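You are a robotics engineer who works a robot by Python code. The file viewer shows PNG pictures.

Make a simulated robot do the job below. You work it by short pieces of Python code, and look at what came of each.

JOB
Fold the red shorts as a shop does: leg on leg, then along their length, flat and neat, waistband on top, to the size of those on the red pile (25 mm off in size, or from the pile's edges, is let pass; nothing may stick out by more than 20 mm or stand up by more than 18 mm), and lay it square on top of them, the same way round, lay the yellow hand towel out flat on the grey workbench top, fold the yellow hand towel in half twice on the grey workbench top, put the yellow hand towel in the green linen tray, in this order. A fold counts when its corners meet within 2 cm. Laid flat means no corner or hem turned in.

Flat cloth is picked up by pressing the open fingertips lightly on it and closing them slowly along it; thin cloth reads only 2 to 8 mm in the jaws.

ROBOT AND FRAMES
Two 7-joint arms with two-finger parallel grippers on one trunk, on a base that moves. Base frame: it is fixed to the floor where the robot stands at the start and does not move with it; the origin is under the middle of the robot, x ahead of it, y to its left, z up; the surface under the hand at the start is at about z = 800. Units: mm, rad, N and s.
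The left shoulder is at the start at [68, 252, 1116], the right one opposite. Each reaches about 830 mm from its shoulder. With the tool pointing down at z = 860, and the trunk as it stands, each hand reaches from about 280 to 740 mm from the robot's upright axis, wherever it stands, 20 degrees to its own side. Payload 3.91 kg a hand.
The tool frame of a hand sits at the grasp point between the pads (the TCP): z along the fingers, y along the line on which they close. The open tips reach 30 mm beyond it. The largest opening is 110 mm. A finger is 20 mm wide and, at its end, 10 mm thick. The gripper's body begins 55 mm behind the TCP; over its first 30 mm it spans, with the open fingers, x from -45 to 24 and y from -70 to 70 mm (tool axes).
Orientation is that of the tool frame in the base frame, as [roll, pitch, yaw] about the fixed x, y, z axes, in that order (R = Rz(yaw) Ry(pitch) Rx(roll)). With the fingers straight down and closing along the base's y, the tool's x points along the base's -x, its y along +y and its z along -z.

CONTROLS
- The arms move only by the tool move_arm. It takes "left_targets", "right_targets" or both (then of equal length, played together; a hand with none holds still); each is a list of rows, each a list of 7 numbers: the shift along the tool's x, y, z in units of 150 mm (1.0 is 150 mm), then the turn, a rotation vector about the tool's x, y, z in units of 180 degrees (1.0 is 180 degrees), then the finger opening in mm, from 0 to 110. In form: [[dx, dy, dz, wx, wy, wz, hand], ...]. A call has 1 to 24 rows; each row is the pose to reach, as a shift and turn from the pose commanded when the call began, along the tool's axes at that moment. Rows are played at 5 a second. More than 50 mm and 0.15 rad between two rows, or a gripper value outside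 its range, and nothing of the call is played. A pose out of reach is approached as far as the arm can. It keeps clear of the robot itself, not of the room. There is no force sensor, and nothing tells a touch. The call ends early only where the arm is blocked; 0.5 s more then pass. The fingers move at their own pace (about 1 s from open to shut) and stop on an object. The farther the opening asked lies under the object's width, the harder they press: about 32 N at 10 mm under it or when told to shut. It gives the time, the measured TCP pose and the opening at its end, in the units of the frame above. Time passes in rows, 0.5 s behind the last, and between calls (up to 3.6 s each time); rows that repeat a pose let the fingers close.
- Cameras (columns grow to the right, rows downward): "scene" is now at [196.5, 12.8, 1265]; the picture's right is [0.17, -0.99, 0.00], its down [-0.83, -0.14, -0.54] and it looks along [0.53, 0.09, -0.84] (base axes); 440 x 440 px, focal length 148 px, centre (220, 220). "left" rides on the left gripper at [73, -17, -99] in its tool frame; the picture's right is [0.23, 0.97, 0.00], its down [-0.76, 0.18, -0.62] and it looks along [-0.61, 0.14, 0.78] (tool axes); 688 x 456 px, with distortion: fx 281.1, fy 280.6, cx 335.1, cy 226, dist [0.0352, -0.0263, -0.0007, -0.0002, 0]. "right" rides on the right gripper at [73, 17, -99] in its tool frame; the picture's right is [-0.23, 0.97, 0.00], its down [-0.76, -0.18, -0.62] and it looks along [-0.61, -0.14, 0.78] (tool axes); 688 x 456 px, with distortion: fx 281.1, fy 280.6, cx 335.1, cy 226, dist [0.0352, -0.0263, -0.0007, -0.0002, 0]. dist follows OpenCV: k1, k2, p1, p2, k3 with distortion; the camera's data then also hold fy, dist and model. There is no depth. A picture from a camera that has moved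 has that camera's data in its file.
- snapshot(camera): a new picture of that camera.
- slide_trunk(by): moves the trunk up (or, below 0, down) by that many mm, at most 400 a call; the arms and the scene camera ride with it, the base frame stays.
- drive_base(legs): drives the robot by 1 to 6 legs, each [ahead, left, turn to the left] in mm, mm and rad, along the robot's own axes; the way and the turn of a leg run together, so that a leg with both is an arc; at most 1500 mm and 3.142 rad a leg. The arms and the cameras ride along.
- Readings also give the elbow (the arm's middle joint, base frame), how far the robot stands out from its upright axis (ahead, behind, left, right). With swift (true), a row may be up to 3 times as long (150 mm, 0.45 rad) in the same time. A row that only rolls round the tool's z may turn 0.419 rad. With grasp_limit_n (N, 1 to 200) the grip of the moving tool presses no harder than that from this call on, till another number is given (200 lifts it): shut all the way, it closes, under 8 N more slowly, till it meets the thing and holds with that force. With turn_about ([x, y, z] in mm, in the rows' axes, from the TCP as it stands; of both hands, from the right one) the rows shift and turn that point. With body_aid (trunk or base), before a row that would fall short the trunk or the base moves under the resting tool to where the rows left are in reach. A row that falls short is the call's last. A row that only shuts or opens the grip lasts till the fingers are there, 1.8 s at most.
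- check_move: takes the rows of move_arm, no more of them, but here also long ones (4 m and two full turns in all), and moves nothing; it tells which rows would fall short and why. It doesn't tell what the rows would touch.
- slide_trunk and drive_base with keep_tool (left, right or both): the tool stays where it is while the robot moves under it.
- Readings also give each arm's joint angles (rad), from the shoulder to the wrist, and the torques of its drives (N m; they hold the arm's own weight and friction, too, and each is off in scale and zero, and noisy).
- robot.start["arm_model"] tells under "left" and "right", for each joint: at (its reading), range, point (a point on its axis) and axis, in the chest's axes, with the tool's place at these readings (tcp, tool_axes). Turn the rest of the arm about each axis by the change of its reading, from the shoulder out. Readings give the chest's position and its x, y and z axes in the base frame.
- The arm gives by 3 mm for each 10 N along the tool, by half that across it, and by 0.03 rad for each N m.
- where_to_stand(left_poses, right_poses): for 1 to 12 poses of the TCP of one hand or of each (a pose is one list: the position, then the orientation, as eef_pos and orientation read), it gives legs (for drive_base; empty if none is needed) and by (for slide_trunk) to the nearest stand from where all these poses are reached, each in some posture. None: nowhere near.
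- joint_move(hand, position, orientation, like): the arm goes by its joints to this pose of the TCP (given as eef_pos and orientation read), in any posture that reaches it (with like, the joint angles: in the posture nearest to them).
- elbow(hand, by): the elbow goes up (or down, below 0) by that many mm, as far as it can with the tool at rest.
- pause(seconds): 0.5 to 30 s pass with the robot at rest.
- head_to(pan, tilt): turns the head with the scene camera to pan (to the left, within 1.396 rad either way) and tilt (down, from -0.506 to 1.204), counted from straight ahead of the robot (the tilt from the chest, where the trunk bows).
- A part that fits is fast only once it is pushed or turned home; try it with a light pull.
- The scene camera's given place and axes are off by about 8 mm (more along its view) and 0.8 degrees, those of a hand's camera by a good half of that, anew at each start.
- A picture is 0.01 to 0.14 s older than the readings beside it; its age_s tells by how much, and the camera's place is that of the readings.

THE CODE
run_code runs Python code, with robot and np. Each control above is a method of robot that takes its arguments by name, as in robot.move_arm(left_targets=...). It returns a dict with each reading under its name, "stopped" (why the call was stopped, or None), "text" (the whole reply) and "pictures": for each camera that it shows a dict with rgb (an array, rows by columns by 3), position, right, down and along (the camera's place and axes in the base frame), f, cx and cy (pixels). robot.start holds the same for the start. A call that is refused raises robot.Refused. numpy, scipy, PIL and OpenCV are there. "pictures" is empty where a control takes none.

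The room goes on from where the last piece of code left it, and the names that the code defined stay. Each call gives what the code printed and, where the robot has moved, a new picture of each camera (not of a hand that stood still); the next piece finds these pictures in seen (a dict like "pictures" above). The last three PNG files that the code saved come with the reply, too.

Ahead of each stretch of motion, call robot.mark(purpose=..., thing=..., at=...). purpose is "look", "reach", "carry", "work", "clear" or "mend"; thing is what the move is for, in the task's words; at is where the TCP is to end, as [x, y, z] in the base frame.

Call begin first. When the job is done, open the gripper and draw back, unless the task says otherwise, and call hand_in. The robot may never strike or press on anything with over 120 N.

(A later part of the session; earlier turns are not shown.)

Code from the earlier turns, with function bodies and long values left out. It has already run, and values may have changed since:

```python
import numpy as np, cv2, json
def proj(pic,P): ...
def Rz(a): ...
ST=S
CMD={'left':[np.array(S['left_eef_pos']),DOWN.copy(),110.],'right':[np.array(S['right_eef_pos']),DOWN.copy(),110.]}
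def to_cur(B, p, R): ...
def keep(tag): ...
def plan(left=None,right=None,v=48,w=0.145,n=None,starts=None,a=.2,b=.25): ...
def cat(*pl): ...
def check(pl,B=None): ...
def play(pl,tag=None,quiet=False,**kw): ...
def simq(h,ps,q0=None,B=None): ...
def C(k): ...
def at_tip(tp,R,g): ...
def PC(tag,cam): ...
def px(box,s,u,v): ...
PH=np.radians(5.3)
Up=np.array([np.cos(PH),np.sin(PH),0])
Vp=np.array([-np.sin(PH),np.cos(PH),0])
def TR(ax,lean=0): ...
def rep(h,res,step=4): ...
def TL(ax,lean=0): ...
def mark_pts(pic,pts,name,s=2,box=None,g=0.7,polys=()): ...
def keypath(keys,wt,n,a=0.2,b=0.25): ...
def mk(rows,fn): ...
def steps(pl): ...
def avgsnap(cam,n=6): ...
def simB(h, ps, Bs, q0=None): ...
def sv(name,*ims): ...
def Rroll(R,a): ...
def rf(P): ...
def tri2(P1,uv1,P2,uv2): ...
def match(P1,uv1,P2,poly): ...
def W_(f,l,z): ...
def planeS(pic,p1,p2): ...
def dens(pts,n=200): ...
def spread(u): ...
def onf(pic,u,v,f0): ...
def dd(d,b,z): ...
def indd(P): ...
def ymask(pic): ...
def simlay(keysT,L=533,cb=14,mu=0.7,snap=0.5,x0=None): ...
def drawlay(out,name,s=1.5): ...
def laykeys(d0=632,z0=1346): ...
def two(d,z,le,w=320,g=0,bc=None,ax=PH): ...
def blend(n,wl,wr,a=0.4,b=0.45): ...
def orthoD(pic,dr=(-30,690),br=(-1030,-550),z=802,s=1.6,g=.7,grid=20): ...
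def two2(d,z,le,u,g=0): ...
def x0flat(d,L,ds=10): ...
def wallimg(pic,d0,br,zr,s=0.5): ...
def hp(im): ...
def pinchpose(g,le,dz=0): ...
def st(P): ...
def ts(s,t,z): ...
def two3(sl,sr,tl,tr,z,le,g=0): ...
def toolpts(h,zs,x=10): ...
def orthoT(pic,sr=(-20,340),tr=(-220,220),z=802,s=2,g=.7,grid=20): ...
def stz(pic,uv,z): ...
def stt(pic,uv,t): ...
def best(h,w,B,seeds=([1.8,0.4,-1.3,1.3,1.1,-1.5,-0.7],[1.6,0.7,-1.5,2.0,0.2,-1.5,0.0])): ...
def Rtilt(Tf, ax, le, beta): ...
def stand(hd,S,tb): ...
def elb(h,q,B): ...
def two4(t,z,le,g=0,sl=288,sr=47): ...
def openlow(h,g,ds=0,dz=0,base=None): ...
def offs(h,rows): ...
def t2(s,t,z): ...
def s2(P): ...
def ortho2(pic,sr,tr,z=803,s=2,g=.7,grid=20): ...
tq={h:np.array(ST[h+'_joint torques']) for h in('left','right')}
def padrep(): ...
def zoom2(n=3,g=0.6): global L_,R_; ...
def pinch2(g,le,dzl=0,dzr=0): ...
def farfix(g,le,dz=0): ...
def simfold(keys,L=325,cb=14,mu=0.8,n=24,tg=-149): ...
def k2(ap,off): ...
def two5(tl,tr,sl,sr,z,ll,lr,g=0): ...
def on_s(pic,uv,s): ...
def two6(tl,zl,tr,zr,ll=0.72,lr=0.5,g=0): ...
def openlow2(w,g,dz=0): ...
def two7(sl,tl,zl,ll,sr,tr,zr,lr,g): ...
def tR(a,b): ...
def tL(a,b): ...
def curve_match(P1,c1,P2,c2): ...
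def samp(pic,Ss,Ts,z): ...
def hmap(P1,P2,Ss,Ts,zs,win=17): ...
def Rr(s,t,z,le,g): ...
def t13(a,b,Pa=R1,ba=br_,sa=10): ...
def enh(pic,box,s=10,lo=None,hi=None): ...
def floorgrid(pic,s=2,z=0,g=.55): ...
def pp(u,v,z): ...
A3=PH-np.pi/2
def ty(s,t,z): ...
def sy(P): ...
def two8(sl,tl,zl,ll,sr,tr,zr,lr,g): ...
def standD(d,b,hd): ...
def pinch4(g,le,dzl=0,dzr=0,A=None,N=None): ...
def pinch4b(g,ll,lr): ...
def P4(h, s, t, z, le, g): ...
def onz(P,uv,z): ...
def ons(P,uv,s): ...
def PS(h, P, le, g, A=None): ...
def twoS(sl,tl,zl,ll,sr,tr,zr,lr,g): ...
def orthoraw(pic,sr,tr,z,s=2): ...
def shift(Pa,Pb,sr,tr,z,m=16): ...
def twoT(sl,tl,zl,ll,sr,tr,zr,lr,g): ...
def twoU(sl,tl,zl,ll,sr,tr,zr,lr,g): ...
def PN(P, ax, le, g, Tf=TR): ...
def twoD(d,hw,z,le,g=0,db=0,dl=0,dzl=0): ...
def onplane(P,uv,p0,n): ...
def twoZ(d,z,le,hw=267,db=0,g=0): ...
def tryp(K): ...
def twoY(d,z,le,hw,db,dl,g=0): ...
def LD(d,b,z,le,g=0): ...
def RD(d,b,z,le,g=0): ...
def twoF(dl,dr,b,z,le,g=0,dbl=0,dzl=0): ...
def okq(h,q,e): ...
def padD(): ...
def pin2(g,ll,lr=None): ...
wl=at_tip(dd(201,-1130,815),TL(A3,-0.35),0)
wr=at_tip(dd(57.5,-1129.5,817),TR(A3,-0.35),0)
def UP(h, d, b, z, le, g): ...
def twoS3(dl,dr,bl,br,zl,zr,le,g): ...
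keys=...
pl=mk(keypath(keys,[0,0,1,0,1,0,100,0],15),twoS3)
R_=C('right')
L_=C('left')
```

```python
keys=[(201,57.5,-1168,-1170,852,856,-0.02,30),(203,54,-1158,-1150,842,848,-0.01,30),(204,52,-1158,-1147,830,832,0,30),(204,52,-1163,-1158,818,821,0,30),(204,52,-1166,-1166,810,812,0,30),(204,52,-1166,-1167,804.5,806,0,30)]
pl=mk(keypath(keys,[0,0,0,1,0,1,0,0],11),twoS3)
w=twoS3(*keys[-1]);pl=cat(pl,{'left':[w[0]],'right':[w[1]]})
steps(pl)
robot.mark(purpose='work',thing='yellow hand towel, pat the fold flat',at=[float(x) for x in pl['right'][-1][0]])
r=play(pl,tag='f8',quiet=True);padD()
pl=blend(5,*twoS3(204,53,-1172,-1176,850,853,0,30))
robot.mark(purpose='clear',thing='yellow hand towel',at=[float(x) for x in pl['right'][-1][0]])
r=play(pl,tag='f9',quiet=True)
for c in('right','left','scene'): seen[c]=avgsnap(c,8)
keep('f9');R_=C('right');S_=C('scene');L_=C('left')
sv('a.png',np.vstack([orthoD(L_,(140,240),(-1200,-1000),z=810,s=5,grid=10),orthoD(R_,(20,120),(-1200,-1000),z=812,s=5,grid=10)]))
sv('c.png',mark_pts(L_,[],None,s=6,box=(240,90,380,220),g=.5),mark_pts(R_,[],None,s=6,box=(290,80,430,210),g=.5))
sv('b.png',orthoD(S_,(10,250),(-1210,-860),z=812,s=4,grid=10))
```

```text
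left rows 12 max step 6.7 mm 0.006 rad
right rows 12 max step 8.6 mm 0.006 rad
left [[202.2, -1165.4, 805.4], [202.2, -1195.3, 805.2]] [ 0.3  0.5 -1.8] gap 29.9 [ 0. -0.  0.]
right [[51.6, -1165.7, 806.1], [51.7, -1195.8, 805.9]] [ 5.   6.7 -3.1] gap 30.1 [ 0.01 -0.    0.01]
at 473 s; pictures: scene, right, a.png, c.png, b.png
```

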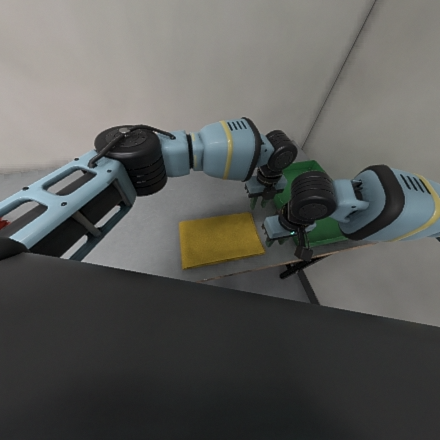

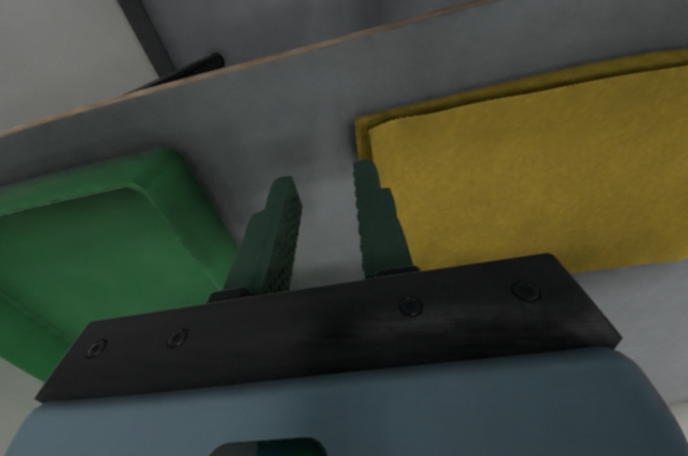

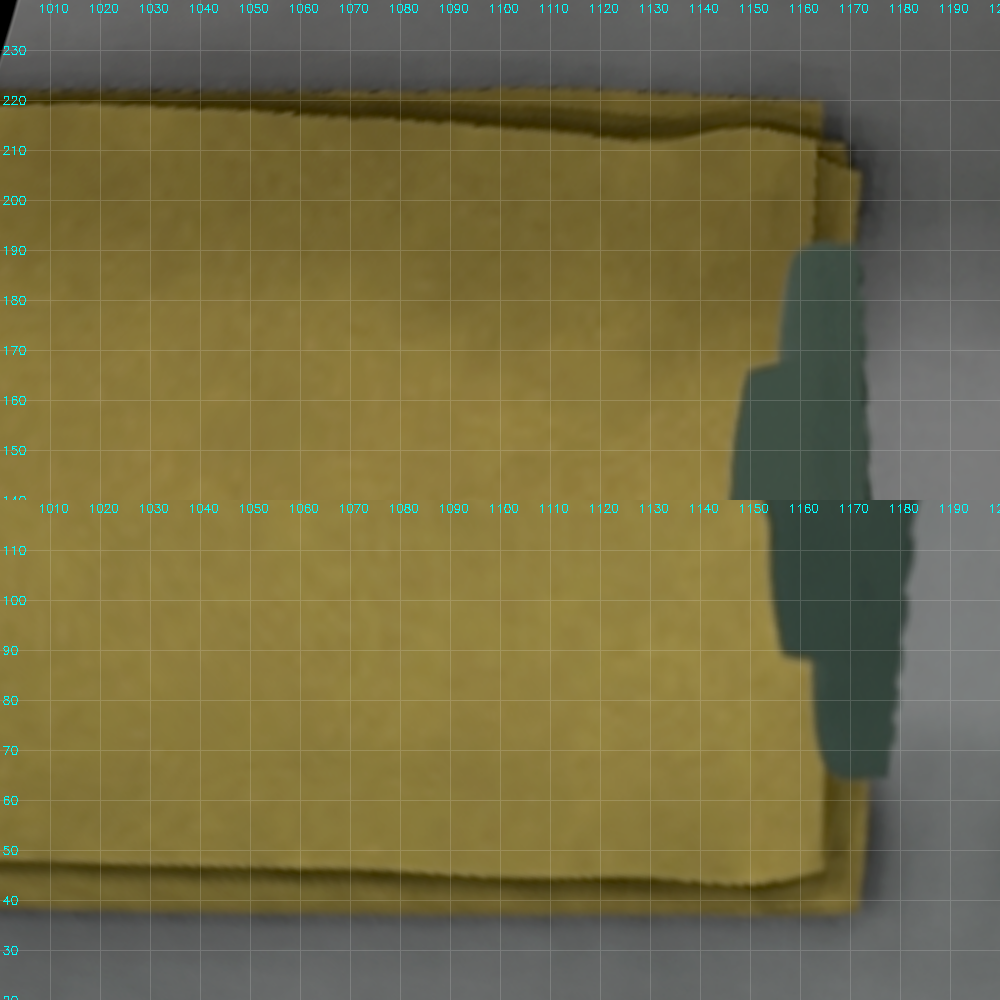

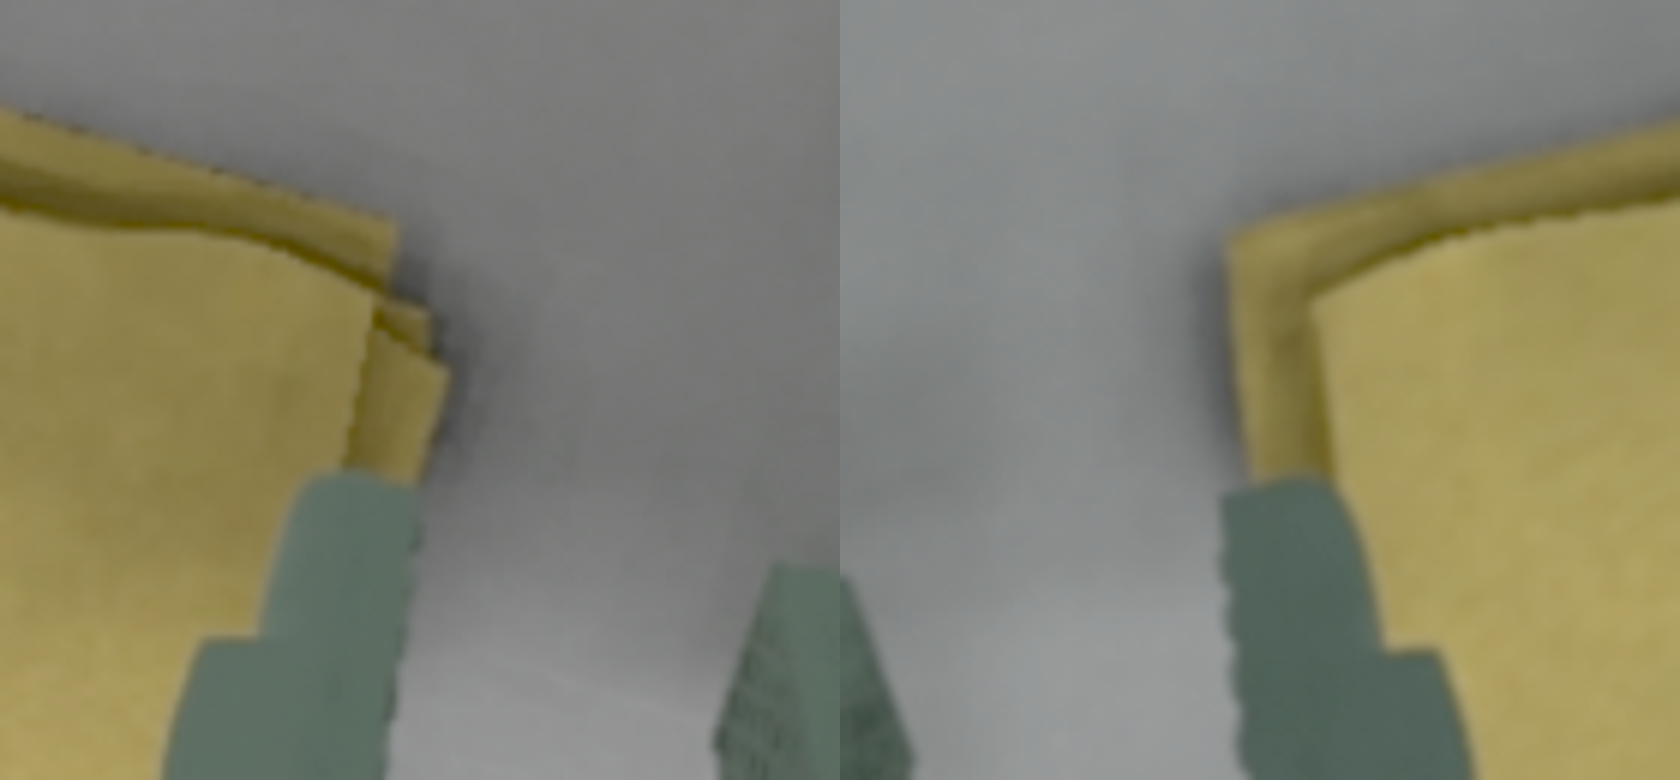

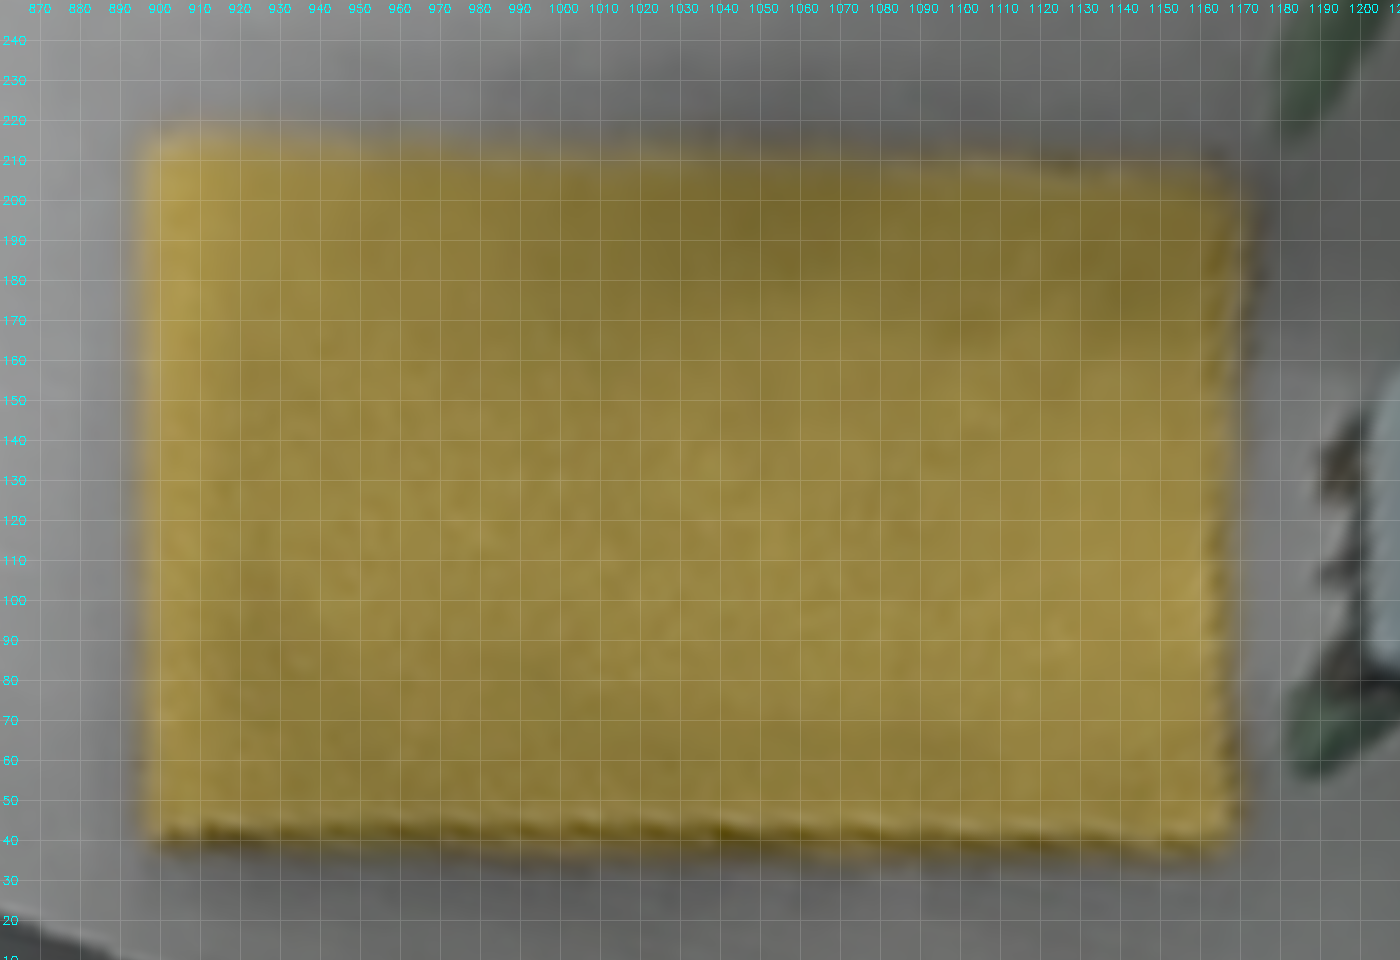

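```python
def pinE(g,ll,lr=None,dz=0,dd_=0): return PN(EL+Up*dd_+[0,0,dz],PH,ll,g,TL),PN(ER+Up*dd_+[0,0,dz],PH,ll if lr is None else lr,g,TR)
EL=dd(91,-919,800);ER=dd(89,-1147,800)
hov=pinE(66,0.04,dz=55)
pa=plan(left=[(dd(150,-1070,900),Rz(0.6)@TL(A3,0),45),hov[0]],right=[hov[1]],v=40,w=0.125);steps(pa);check(pa)
qe={}
dn=blend(1,*pinE(66,0.05));cl=pinE(0,0.12)
for h,w in zip(('left','right'),cl): qe[h]=rep(h,simq(h,pa[h]+dn[h]+[w]));print(np.round([q[3] for q,e in simq(h,pa[h]+dn[h]+[w])][-4:],2))
B6=standD(-225,-1080,-56)
def twoK(b,z,le,g=0,dl=338,dr=110): return PN(dd(dl,b,z),A3,le,g,TL),PN(dd(dr,b,z),A3,le,g,TR)
cw=[(*to_cur(B6,p,R),g) for p,R,g in twoK(-1490,1000,0.1)]
print([indd(w[0]+30*w[1][:,2]) for w in cw])
m1=pinE(0,0.05,dz=110,dd_=70)
pc=plan(left=[m1[0],cw[0]],right=[m1[1],cw[1]],starts={'left':cl[0],'right':cl[1]},n=18)
for h in pc: qe[h]=rep(h,simq(h,pc[h],q0=qe[h]))
print([round(np.linalg.norm(a[0]-b[0])) for a,b in zip(pc['left'],pc['right'])])
lay=mk([(-1490,1000,.1),(-1505,945,.12),(-1480,915,.16),(-1435,865,.22),(-1392,818,.3)],twoK)
for h in pc: q=rep(h,simB(h,lay[h],B6,q0=qe[h]));print(np.round([q[3] for q,e in simB(h,lay[h],B6,q0=qe[h])],2),indd(elb(h,q,B6)))
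```

```text
left rows 16 max step 26.7 mm 0.121 rad
right rows 16 max step 3.4 mm 0.121 rad
rows 16 | every row is in reach
left maxerr 0.0 minmargin [0.95 0.38 0.71 0.05 1.31 0.49 1.46] maxstep 0.19 end [ 1.87  0.67 -1.85  2.37  1.09 -1.47  0.57]
[2.45 2.46 2.41 2.37]
right maxerr 0.0 minmargin [1.01 0.89 0.8  0.37 1.46 0.47 1.9 ] maxstep 0.14 end [ 1.87  0.49 -1.76  2.04  1.2  -1.36 -0.33]
[2.14 2.14 2.1  2.04]
[array([ 416.6, -943.3,  999.8]), array([  229.6, -1073.7,   999.8])]
left maxerr 0.0 minmargin [0.79 0.94 0.73 0.14 1.23 0.4  1.44] maxstep 0.18 end [ 2.17  0.54 -1.54  1.14  1.63 -1.61 -1.56]
right maxerr 0.0 minmargin [0.76 0.41 0.82 0.48 1.23 0.33 2.48] maxstep 0.09 end [ 2.21  0.01 -1.54  1.3   1.63 -1.68  0.32]
[229, 230, 231, 231, 230, 227, 224, 219, 215, 210, 207, 204, 204, 207, 213, 220, 225, 228]
left maxerr 0.0 minmargin [0.8  0.92 0.95 0.81 1.23 0.4  1.43] maxstep 0.23 end [ 1.84  0.98 -1.62  1.7   1.38 -1.08 -1.41]
[1.14 1.11 1.29 1.53 1.7 ] [  352.4 -1023.5  1091.4]
right maxerr 0.0 minmargin [0.76 0.2  0.74 1.06 1.23 0.33 2.28] maxstep 0.16 end [ 1.97 -0.2  -1.83  1.45  1.3  -1.52  0.72]
[1.3  1.31 1.38 1.45 1.45] [ -139.1 -1490.3  1104.2]
at 473 s; pictures: scene
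```

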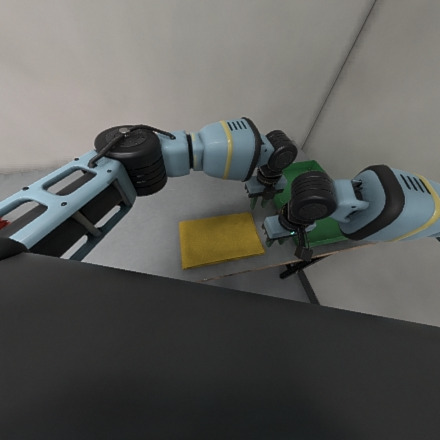

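```python
robot.mark(purpose='reach',thing='folded yellow hand towel',at=[float(x) for x in hov[1][0]])
r=play(pa,tag='e0',quiet=True);padD()
for c in('right','left','scene'): seen[c]=avgsnap(c,8)
keep('e0');R_=C('right');S_=C('scene');L_=C('left')
sv('a.png',orthoD(L_,(10,240),(-980,-870),z=810,s=5,grid=10),orthoD(R_,(10,240),(-1200,-1090),z=810,s=5,grid=10))
Pa=PC('f9','left');print(np.ravel(proj(R_,dd(212,-1167,810))))
```

```text
left [[90.6, -918.6, 854.4], [25.0, -918.6, 852.1]] [3.4 1.1 7.7] gap 65.7 [-0.  0.  0.]
right [[89.4, -1145.6, 853.4], [24.4, -1145.6, 850.8]] [ 1.2  6.3 -2.8] gap 65.1 [ 0. -0.  0.]
[104.96 165.28]
at 477 s; pictures: scene, right, left, a.png
```

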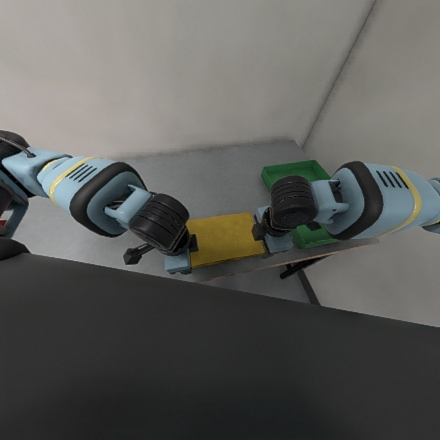

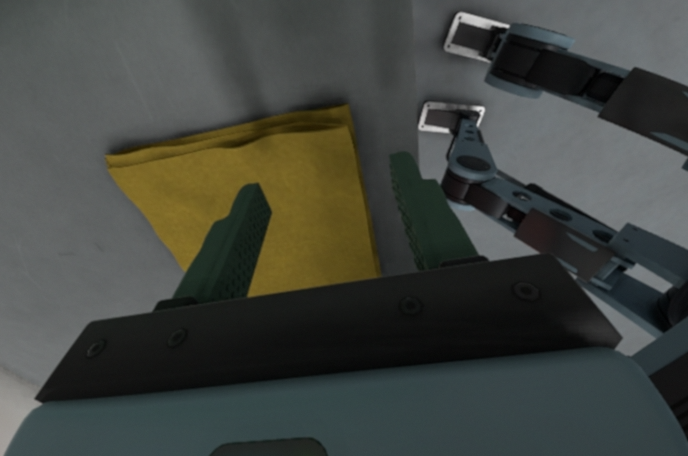

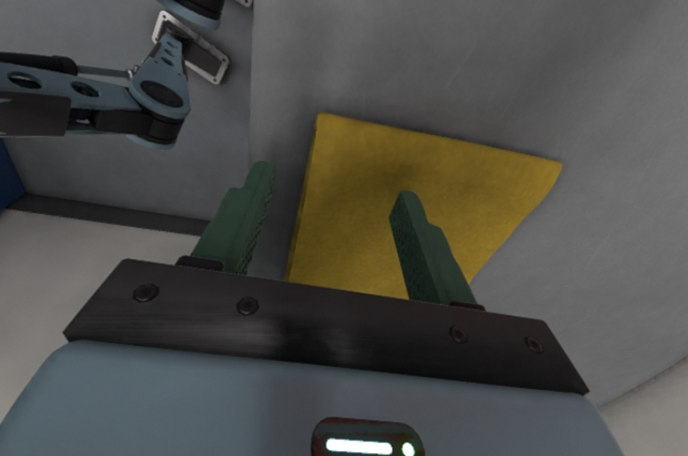

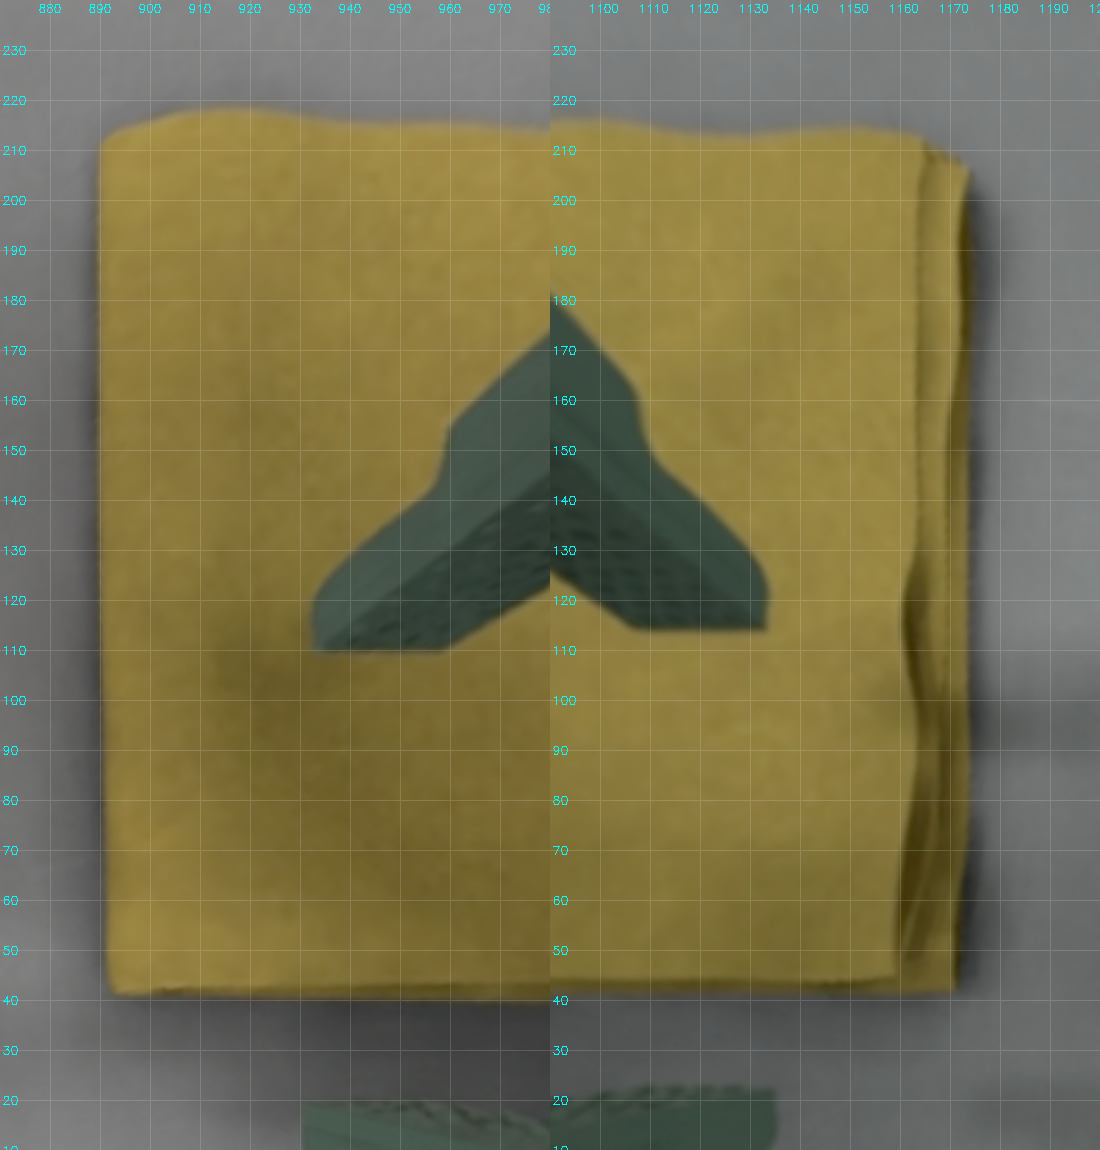

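```python
P9=PC('f9','right')
for k,a,b in(('upper',px((290,80),6,1312-840,298),dd(45,-1159,810)),('lower',px((290,80),6,1228-840,240),dd(42,-1171,810))):
    P,e=tri2(P9,a,R_,proj(R_,b));print(k,indd(P),round(e,1))
for h in('left','right'): tq[h]=np.array(ST[h+'_joint torques'])
EL=dd(91,-917,800);ER=dd(90,-1147,800.5)
pl=blend(8,*pinE(64,0.045),0.3,0.6);steps(pl)
r=play(pl,tag='e1',quiet=True);padD();zoom2(4)
```

```text
upper [   43.2 -1164.    821.5] 2.6
lower [   41.3 -1170.8   805.7] 2.6
left rows 8 max step 10.2 mm 0.001 rad
right rows 8 max step 10.1 mm 0.001 rad
left [[89.4, -917.8, 805.0], [25.7, -917.7, 801.9]] [ 1.2 -2.3  6.3] gap 63.8 [ 0. -0. -0.]
right [[93.0, -1145.5, 803.1], [28.1, -1145.6, 799.4]] [ 1.3 -3.4 12.2] gap 65.0 [-0.   -0.01  0.  ]
at 479 s; pictures: scene, right, left, a.png
```

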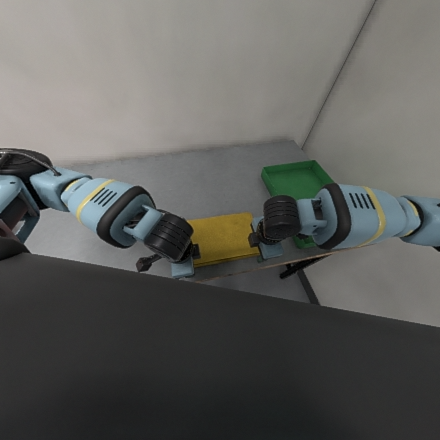

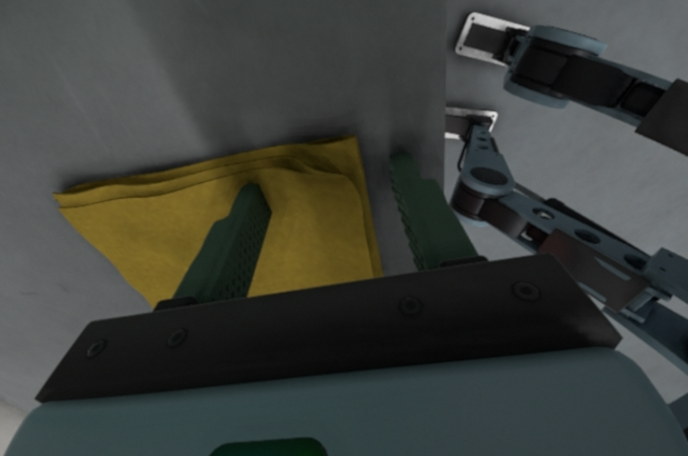

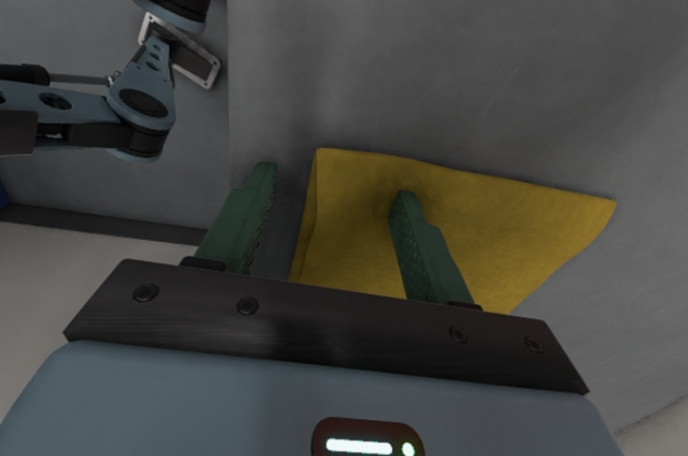

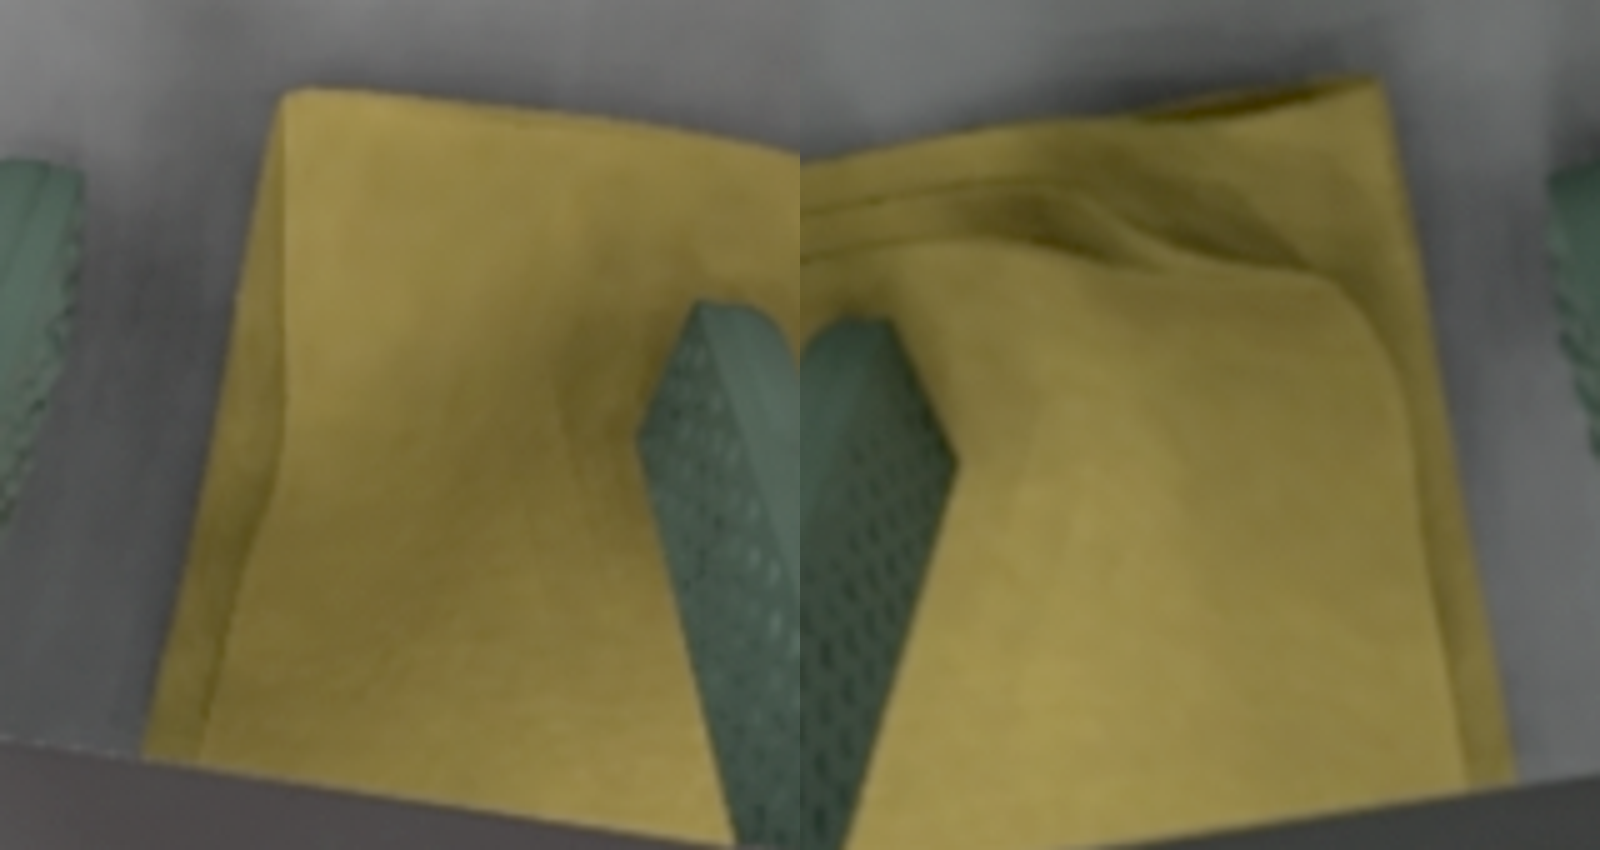

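```python
ws=[pinE(g,le) for g,le in((60,.045),(55,.048),(50,.053),(46,.058),(42,.065),(38,.072),(34,.08),(30,.09),(26,.1),(26,.1))]
pl={'left':[w[0] for w in ws],'right':[w[1] for w in ws]};steps(pl)
r=play(pl,tag='e2',quiet=True);padD();zoom2(6);keep('e2')
sv('b.png',orthoD(L_,(10,240),(-980,-870),z=810,s=4,grid=10),orthoD(R_,(10,240),(-1200,-1090),z=810,s=4,grid=10))
```

```text
left rows 10 max step 2.4 mm 0.010 rad
right rows 10 max step 2.4 mm 0.010 rad
left [[89.0, -920.5, 804.4], [65.5, -920.5, 801.9]] [ 2.2 -5.3  7.2] gap 23.7 [-0. -0. -0.]
right [[89.2, -1144.3, 803.0], [64.5, -1144.4, 800.3]] [-0.8  1.1 10.1] gap 24.9 [ 0.01 -0.01  0.01]
at 481 s; pictures: scene, right, left, a.png, b.png
```

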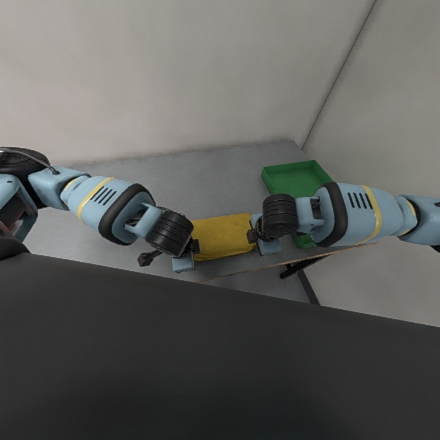

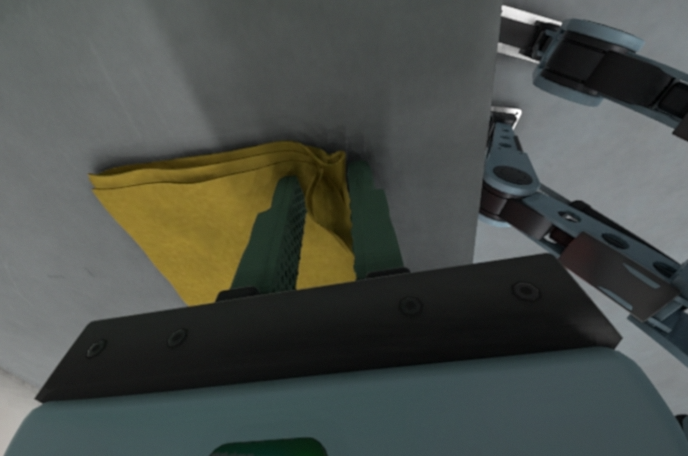

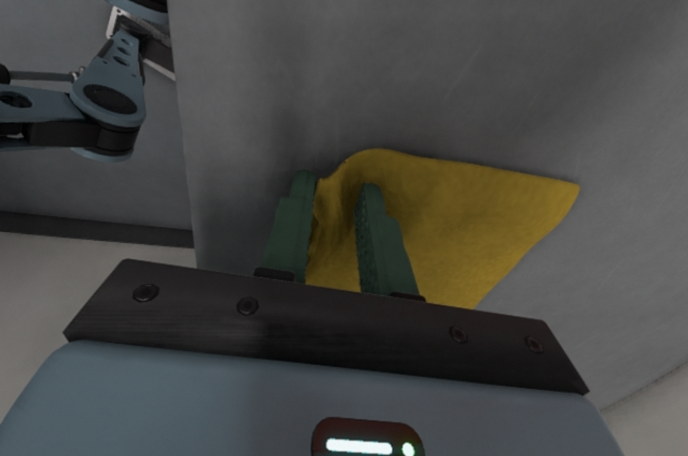

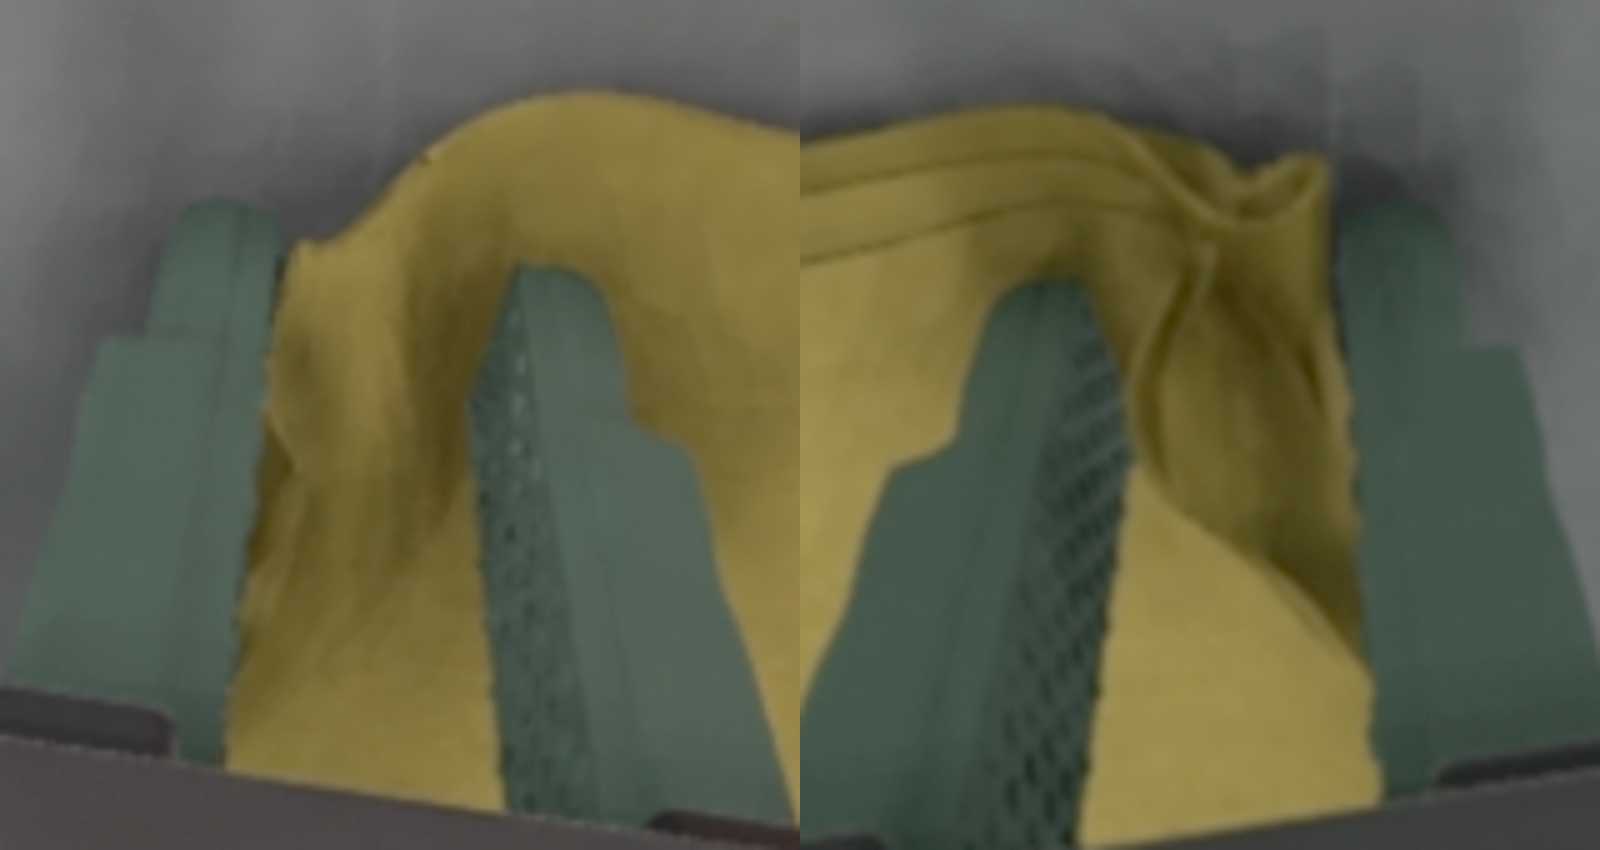

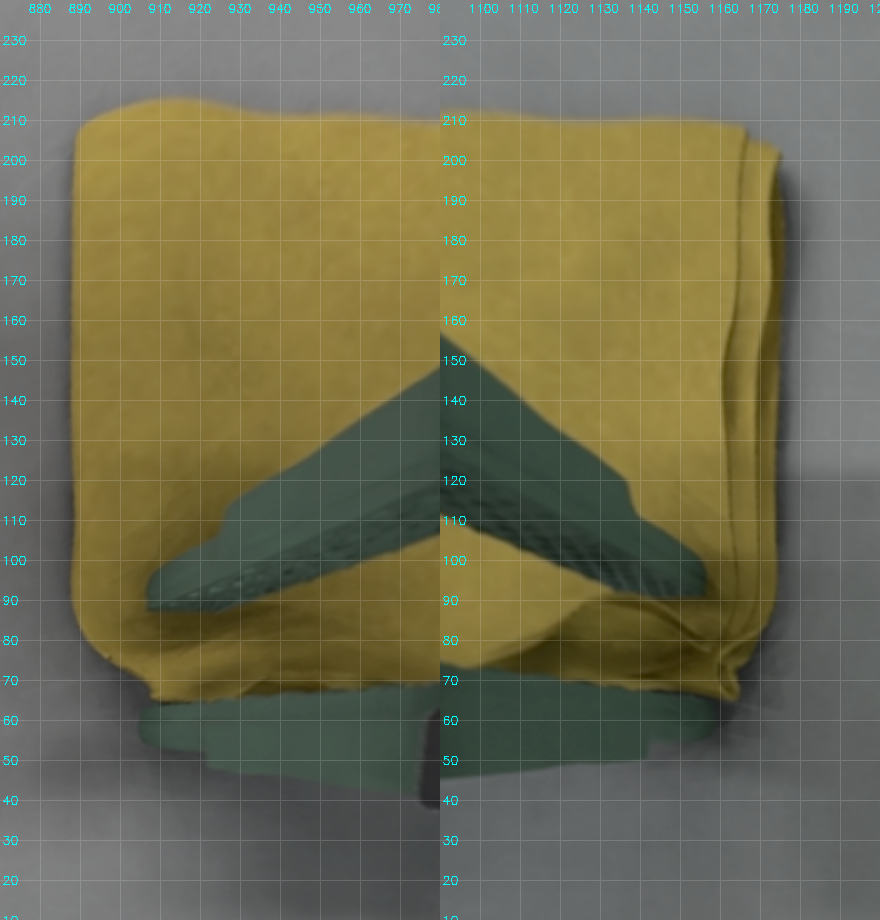

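```python
ws=[pinE(g,le) for g,le in((22,.11),(18,.12),(14,.125),(10,.125),(5,.125),(0,.125),(0,.125),(0,.125))]
ws+=[pinE(0,.12,dz=dz,dd_=d_) for dz,d_ in((5,0),(13,2),(24,7),(33,13))]
pl={'left':[w[0] for w in ws],'right':[w[1] for w in ws]};steps(pl)
r=play(pl,tag='e3',quiet=True);padD();zoom2(6);keep('e3')
sv('b.png',enh(L_,(280,115,400,250),7),enh(R_,(265,110,385,245),7))
```

```text
left rows 12 max step 12.1 mm 0.010 rad
right rows 12 max step 12.1 mm 0.010 rad
left [[101.7, -917.8, 832.4], [98.3, -917.8, 832.0]] [ 0.3 -3.9 -7.8] gap 3.4 [-0.    0.01 -0.  ]
right [[103.6, -1146.7, 834.3], [97.5, -1146.7, 833.5]] [ 0.7 -0.5 -3.5] gap 6.2 [ 0.01 -0.    0.  ]
at 490 s; pictures: scene, right, left, a.png, b.png
```

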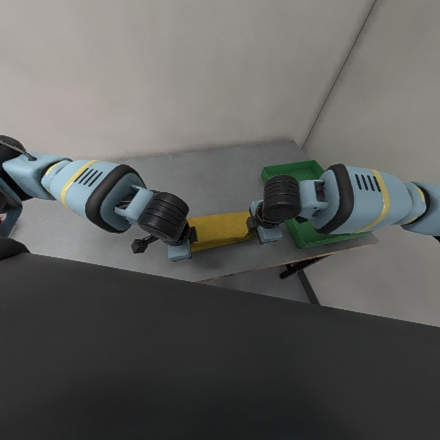

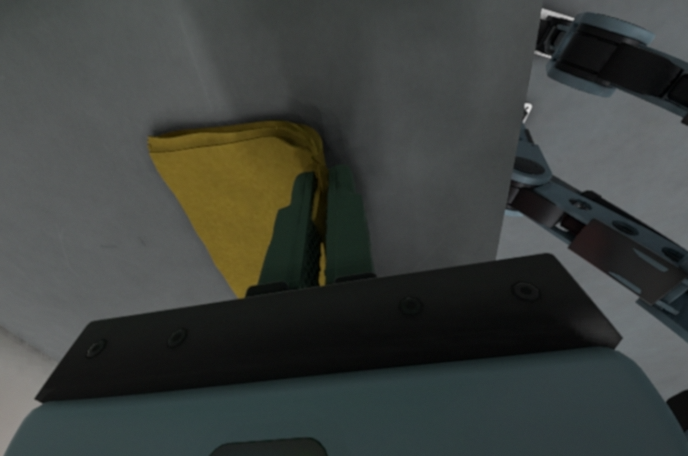

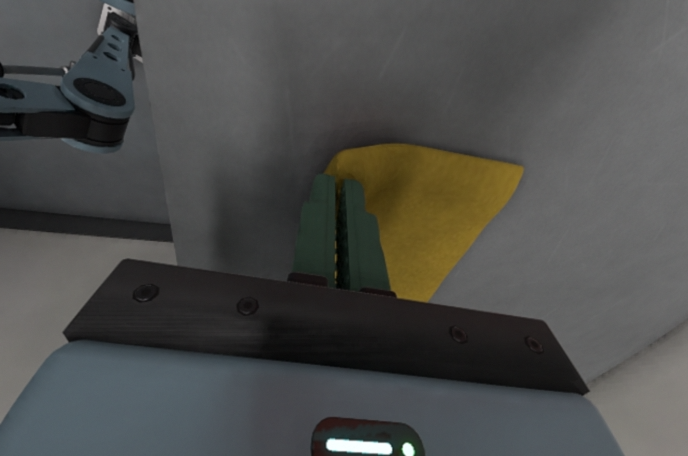

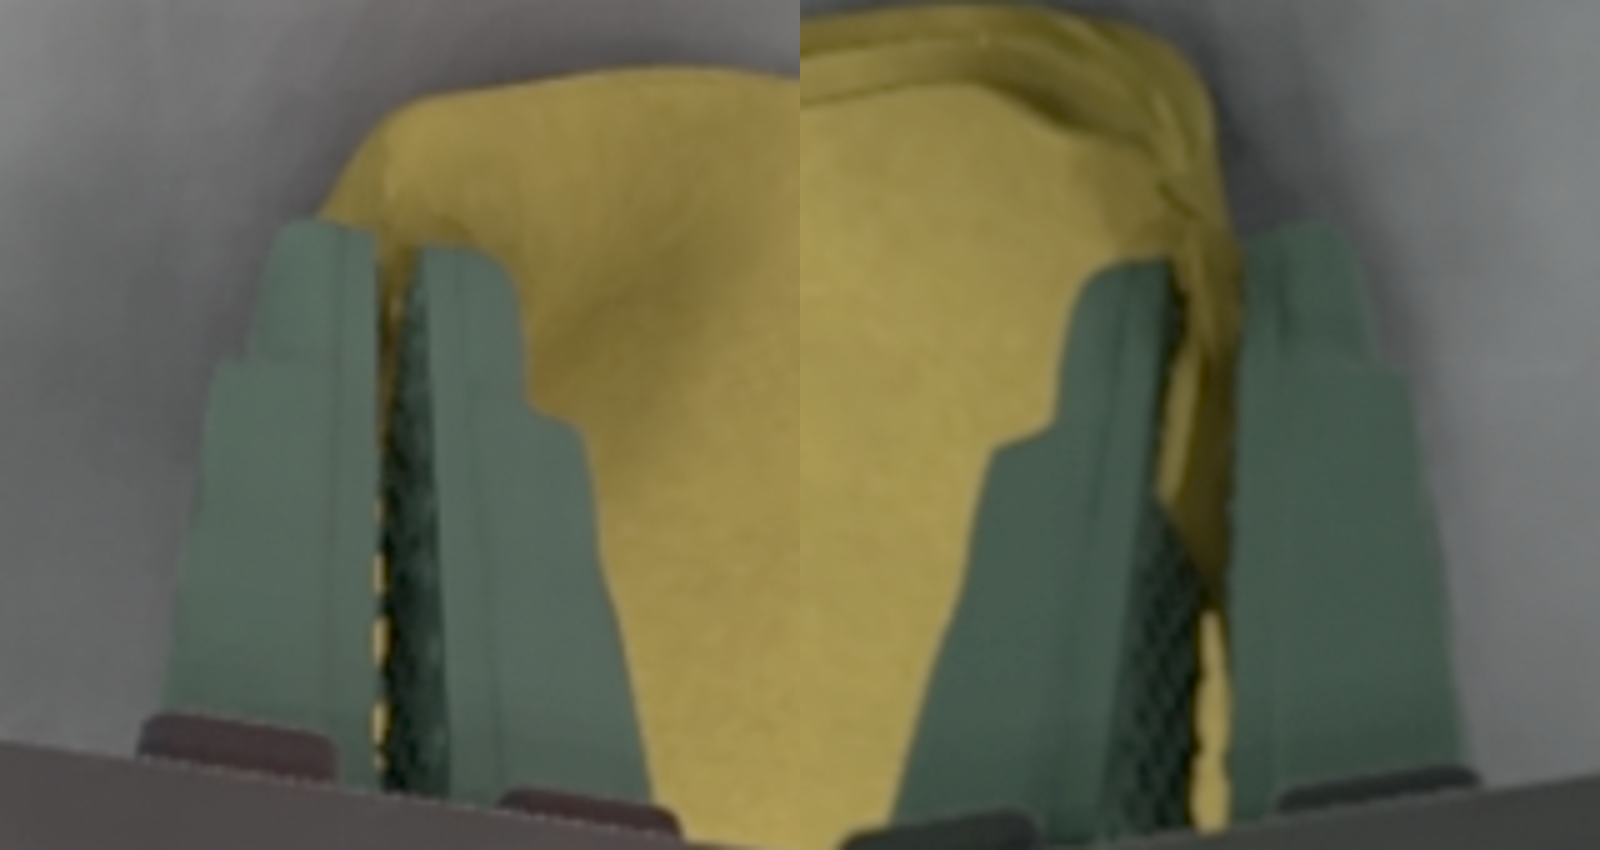

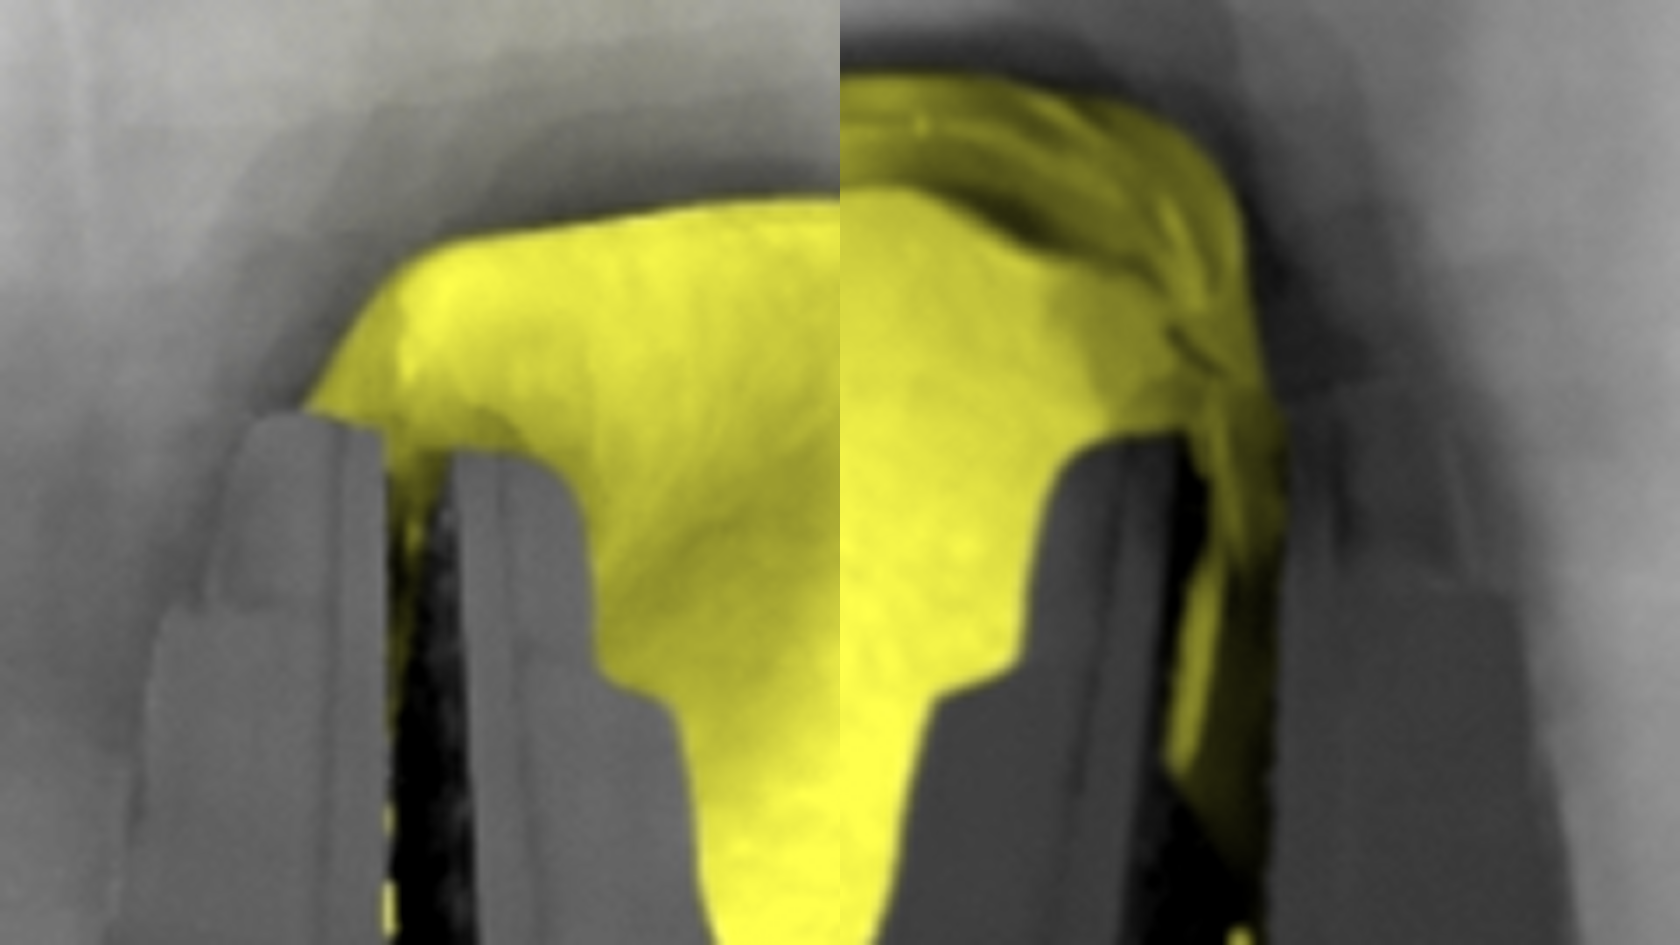

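```python
for c in ('scene','left','right'): seen[c]=avgsnap(c,4)
from PIL import Image
for c in ('left','right'):
    Image.fromarray(np.uint8(np.clip(seen[c]['rgb'],0,255))).resize((1376,912),Image.LANCZOS).save(f'/tmp/{c}.png')
Image.fromarray(np.uint8(np.clip(seen['scene']['rgb'],0,255))).resize((1100,1100),Image.LANCZOS).save('/tmp/scene.png')
padD()
```

```text
left [[101.7, -917.8, 832.4], [98.3, -917.8, 832.0]] [ 0.3 -3.9 -7.8] gap 3.4 [-0.    0.01 -0.  ]
right [[103.6, -1146.7, 834.3], [97.5, -1146.7, 833.5]] [ 0.7 -0.5 -3.5] gap 6.2 [ 0.01 -0.    0.  ]
at 490 s; pictures: left.png, right.png, scene.png
```

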